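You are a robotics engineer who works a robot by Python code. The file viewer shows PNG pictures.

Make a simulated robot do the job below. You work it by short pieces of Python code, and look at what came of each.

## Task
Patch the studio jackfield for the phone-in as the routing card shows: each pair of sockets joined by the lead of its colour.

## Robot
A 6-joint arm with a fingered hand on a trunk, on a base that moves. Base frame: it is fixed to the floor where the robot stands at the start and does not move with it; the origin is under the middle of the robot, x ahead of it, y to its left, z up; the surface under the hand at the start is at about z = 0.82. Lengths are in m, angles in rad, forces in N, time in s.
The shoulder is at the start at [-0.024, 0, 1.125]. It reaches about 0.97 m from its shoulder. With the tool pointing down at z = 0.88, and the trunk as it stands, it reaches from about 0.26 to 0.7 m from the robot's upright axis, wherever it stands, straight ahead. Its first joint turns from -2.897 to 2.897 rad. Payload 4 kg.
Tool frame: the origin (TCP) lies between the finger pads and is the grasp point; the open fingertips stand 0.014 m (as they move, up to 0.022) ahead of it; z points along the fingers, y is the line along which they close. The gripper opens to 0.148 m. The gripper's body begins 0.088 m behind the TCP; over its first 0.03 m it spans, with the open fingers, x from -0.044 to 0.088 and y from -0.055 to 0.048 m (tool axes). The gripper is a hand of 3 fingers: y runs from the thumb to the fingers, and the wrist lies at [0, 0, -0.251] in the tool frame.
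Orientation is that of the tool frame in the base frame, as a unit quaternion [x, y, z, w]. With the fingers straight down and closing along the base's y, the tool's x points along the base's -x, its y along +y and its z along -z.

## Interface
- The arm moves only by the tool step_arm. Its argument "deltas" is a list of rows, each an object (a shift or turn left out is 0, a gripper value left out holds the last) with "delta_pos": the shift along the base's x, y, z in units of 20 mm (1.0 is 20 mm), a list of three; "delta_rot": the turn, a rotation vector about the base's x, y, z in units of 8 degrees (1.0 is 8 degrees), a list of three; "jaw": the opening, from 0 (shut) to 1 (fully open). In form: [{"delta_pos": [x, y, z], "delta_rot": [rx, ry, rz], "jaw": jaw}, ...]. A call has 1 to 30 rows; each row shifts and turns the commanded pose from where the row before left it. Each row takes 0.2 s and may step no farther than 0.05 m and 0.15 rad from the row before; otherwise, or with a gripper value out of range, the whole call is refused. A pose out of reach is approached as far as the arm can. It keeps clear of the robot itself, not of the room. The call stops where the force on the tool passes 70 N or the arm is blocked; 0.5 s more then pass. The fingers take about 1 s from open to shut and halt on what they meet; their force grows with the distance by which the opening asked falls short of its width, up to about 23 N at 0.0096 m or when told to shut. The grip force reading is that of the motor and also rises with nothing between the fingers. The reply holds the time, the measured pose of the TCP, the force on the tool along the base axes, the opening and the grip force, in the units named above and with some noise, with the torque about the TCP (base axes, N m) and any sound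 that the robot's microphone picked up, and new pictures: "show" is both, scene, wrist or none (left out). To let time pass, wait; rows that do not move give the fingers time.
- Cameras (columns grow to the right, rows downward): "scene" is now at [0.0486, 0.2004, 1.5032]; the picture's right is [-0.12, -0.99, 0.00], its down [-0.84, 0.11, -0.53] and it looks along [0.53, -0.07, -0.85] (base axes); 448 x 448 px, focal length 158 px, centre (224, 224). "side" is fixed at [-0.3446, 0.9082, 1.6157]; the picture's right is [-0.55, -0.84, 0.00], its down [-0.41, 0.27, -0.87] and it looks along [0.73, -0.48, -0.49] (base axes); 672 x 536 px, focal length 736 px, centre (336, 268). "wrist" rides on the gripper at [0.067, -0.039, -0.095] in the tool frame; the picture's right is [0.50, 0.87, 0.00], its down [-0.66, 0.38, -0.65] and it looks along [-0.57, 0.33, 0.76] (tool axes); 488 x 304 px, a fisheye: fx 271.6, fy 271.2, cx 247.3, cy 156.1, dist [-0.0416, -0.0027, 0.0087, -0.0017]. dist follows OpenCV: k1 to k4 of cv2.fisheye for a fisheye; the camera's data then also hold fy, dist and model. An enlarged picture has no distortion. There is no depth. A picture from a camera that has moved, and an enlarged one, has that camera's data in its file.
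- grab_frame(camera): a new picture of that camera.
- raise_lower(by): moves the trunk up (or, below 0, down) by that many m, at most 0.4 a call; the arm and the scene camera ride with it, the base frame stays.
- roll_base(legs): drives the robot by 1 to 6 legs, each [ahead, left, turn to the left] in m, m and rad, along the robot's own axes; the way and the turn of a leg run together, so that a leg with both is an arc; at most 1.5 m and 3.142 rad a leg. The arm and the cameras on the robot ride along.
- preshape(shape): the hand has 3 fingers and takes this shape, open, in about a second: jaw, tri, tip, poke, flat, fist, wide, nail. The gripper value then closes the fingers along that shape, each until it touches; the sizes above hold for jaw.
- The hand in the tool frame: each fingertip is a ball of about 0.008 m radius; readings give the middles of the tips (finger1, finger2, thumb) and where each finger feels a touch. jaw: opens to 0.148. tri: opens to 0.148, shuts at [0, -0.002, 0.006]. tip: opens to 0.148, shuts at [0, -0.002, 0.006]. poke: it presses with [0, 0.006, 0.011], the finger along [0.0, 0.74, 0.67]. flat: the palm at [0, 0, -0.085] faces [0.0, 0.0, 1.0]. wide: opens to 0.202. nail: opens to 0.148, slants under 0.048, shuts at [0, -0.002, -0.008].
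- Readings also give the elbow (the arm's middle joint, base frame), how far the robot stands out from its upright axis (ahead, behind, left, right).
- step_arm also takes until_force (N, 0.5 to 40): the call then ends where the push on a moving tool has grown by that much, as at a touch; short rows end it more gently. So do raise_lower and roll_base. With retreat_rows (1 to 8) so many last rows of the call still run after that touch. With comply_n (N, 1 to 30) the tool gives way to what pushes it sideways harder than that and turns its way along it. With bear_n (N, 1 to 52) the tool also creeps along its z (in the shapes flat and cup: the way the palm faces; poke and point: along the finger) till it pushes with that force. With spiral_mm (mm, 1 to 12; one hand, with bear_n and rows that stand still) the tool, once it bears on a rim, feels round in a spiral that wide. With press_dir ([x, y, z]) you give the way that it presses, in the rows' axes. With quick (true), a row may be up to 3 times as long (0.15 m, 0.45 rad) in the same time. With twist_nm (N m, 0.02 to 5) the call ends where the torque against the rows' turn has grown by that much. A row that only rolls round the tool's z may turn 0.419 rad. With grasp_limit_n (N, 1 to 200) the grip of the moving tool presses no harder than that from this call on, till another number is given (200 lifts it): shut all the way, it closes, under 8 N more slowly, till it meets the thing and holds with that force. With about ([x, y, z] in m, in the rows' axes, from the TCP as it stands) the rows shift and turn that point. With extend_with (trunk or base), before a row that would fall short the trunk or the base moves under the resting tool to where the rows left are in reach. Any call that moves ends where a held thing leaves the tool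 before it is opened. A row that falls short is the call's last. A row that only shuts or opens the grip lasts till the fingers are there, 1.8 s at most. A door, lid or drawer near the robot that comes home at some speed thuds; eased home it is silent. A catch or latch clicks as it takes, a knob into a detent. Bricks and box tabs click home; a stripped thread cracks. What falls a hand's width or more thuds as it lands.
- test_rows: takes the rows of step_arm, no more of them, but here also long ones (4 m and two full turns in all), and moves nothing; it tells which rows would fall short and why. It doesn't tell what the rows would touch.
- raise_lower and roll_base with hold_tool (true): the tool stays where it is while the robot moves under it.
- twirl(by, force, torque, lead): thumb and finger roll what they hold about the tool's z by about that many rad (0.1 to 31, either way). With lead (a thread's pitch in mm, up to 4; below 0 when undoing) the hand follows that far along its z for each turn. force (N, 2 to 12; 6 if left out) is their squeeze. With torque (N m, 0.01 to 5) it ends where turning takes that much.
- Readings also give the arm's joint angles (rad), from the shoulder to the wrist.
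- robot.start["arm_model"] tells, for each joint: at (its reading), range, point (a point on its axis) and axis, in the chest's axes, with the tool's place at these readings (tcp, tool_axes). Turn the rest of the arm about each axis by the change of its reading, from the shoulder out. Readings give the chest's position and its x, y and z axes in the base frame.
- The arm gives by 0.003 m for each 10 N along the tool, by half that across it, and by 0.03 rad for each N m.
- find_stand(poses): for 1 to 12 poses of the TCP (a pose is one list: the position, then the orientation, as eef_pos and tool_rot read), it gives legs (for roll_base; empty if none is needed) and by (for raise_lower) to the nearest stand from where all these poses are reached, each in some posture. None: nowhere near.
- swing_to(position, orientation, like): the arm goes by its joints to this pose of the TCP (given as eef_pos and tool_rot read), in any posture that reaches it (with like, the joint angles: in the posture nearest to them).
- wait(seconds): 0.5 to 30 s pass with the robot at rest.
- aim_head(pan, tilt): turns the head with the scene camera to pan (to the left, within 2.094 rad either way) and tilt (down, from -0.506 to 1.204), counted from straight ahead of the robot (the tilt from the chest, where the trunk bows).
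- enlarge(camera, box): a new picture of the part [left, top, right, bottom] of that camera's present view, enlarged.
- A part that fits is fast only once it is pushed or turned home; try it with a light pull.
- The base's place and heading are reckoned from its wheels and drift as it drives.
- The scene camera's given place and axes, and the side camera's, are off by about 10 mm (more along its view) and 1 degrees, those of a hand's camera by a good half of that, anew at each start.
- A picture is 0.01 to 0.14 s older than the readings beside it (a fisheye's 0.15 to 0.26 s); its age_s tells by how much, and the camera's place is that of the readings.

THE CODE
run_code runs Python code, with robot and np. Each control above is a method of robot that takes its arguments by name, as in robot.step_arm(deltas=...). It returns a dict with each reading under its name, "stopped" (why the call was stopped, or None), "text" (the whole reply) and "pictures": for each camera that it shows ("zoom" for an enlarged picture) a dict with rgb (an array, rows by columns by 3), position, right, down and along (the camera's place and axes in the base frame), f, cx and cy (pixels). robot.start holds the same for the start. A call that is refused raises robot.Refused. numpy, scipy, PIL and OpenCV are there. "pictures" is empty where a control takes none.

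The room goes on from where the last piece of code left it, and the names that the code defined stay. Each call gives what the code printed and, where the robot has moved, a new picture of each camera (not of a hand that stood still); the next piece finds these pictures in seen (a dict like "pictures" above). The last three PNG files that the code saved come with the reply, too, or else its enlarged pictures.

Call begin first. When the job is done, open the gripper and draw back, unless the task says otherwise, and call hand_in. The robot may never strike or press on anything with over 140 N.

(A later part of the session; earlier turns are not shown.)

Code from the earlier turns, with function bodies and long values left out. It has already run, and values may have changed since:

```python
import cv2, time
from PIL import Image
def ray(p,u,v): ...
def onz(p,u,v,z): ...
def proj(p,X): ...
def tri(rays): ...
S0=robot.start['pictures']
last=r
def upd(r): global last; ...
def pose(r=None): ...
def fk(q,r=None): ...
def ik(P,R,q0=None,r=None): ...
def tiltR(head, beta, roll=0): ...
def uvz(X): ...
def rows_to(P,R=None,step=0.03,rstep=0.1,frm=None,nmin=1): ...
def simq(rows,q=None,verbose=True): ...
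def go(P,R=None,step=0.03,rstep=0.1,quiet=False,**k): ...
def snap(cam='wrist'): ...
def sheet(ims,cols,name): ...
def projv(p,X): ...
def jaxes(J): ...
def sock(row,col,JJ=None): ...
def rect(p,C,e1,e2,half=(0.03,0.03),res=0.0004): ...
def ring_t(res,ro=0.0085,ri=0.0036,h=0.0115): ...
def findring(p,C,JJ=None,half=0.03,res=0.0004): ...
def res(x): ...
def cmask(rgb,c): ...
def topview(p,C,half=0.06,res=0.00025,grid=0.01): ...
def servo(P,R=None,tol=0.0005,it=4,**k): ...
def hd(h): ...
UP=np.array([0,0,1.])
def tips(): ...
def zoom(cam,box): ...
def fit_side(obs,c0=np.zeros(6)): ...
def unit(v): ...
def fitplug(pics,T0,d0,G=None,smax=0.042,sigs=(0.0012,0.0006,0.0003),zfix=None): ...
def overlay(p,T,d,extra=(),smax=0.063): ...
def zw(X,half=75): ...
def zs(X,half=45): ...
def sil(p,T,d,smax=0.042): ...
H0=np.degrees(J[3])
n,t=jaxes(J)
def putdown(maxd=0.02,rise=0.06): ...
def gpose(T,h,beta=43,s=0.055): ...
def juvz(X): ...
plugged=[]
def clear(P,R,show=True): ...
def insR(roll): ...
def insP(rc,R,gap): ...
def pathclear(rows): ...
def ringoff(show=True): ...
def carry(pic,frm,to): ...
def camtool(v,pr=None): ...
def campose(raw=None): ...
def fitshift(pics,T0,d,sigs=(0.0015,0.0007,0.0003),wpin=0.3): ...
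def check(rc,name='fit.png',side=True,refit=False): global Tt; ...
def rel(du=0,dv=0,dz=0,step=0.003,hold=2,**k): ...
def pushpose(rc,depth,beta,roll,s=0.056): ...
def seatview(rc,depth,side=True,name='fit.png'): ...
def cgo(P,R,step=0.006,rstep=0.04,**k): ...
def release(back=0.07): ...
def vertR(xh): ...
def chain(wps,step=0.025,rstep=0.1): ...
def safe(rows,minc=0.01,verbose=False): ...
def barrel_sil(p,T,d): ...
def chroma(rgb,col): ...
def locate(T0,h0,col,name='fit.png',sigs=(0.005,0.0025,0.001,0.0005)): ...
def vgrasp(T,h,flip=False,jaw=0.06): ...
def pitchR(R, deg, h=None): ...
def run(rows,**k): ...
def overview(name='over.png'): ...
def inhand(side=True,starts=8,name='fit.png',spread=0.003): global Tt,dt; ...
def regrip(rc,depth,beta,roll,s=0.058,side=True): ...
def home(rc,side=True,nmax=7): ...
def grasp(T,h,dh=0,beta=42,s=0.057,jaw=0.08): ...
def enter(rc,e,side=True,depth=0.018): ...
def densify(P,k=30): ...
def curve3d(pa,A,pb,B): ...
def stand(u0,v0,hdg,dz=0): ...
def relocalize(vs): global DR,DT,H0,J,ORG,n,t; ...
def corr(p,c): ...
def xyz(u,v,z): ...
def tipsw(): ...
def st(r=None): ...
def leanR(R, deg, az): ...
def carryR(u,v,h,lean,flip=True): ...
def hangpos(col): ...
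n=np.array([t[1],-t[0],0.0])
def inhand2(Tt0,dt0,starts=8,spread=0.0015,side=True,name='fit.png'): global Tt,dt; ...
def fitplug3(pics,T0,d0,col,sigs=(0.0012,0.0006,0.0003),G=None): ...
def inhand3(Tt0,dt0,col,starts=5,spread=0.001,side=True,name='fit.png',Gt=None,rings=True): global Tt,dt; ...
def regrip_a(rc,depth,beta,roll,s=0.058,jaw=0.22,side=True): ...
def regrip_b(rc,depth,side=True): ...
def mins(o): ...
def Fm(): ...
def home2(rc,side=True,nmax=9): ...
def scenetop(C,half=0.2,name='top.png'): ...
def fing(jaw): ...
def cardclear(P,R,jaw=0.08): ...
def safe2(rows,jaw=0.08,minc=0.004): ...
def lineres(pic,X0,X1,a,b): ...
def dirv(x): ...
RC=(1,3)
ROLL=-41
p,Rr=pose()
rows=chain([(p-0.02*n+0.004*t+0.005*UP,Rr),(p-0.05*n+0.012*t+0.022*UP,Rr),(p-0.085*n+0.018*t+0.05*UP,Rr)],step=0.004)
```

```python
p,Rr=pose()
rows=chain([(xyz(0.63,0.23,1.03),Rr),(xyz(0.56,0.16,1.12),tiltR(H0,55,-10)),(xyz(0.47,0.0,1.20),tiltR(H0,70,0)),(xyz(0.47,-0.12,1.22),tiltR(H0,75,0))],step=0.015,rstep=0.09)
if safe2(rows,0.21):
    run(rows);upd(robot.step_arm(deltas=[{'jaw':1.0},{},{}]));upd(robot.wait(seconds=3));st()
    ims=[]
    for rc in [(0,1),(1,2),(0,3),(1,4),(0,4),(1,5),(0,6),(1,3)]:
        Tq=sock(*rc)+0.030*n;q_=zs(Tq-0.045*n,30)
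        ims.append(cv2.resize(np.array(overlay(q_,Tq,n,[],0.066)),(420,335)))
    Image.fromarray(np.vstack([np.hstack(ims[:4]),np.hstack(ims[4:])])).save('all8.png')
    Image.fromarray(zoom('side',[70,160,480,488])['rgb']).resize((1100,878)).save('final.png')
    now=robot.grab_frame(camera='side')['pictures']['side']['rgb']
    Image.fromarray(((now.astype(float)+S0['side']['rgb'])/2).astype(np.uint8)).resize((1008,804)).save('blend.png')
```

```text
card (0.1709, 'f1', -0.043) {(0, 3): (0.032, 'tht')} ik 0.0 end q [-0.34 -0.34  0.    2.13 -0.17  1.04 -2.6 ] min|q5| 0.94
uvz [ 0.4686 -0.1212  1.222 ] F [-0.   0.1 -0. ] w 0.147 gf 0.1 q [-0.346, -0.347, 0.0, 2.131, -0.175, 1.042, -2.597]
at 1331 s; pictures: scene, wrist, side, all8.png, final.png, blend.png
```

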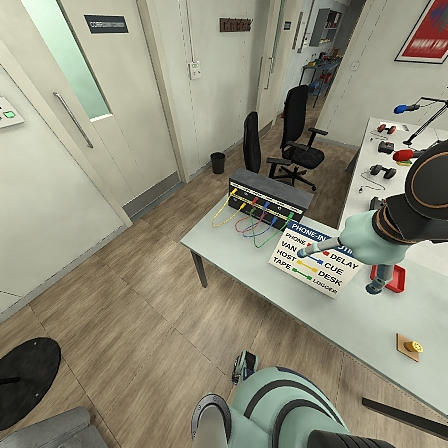

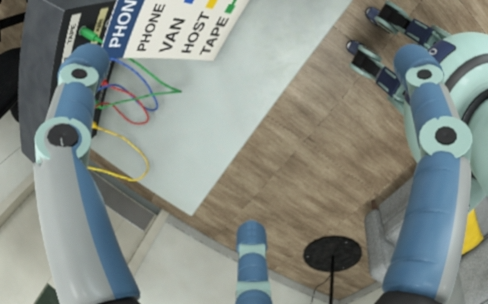

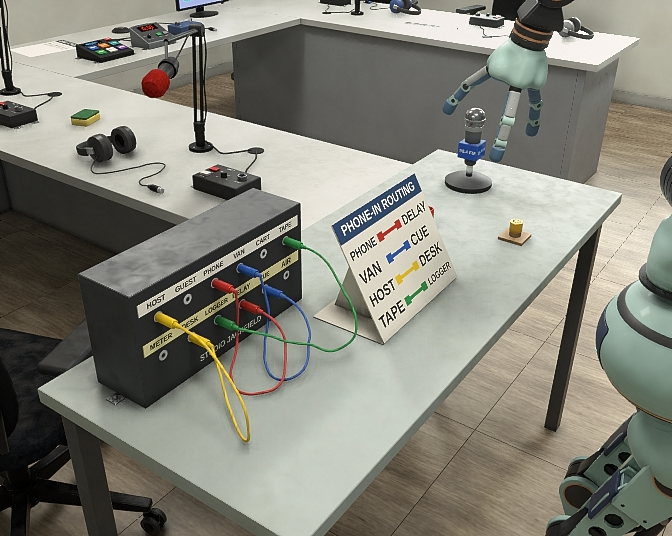

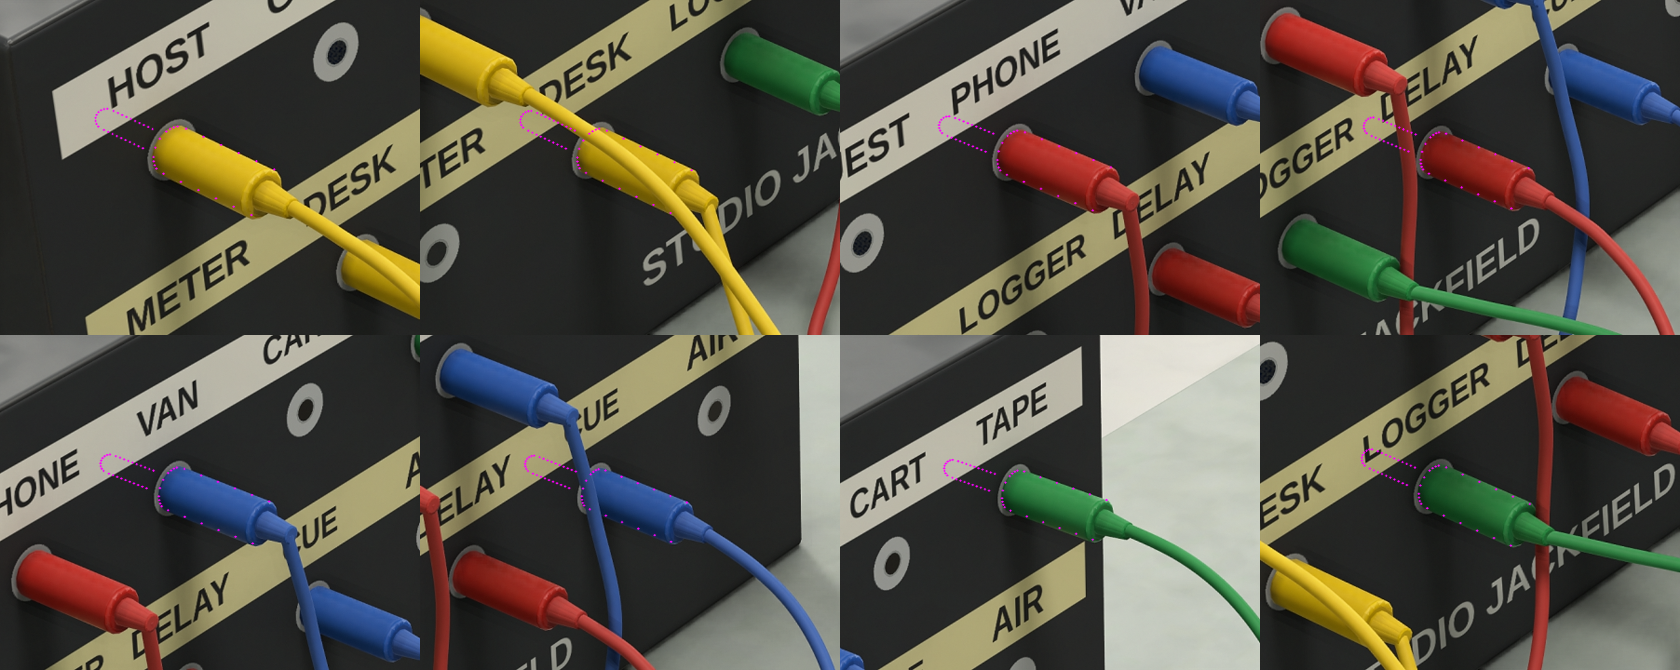

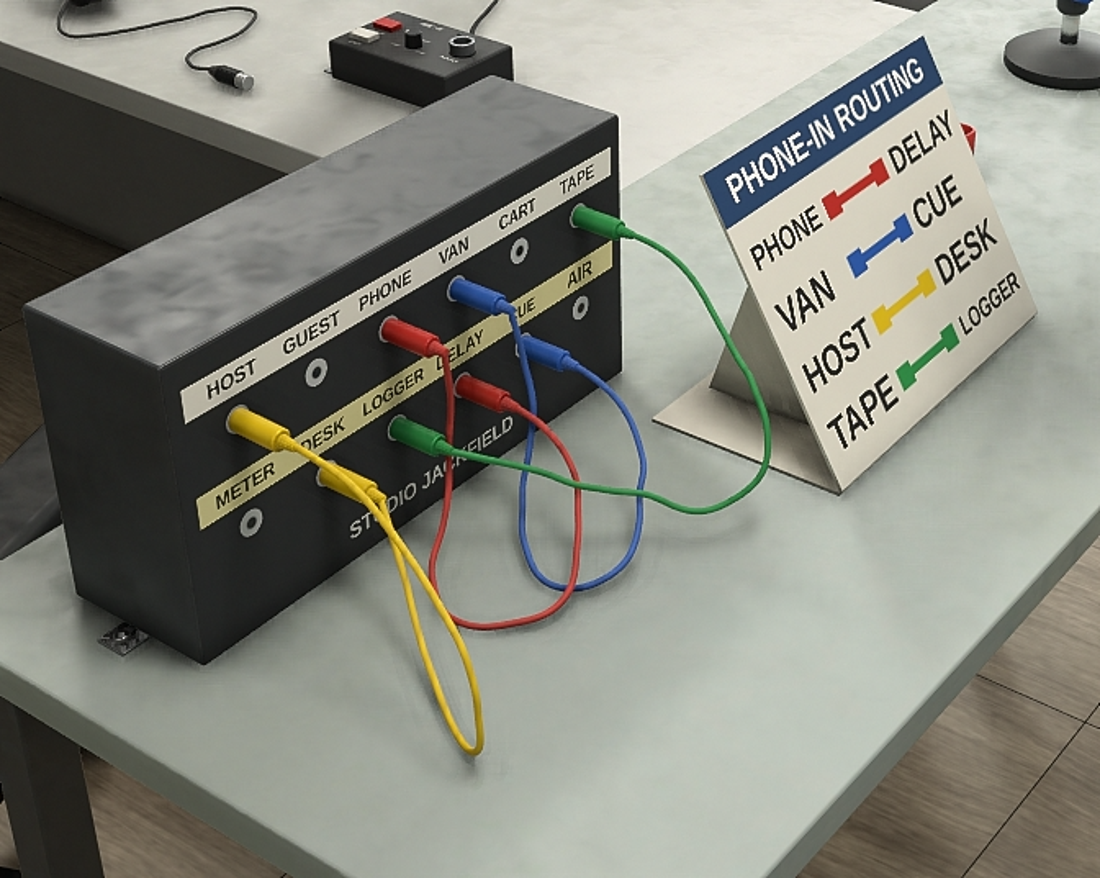

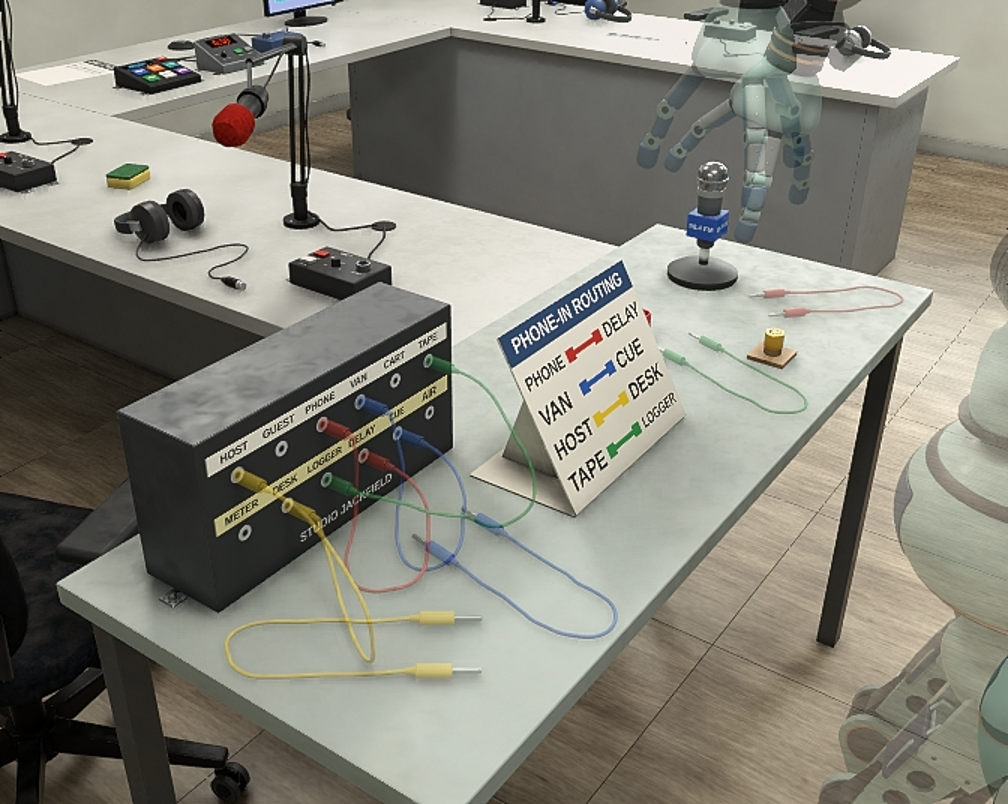

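Request:
hand_in()

```text
Handed in.
```

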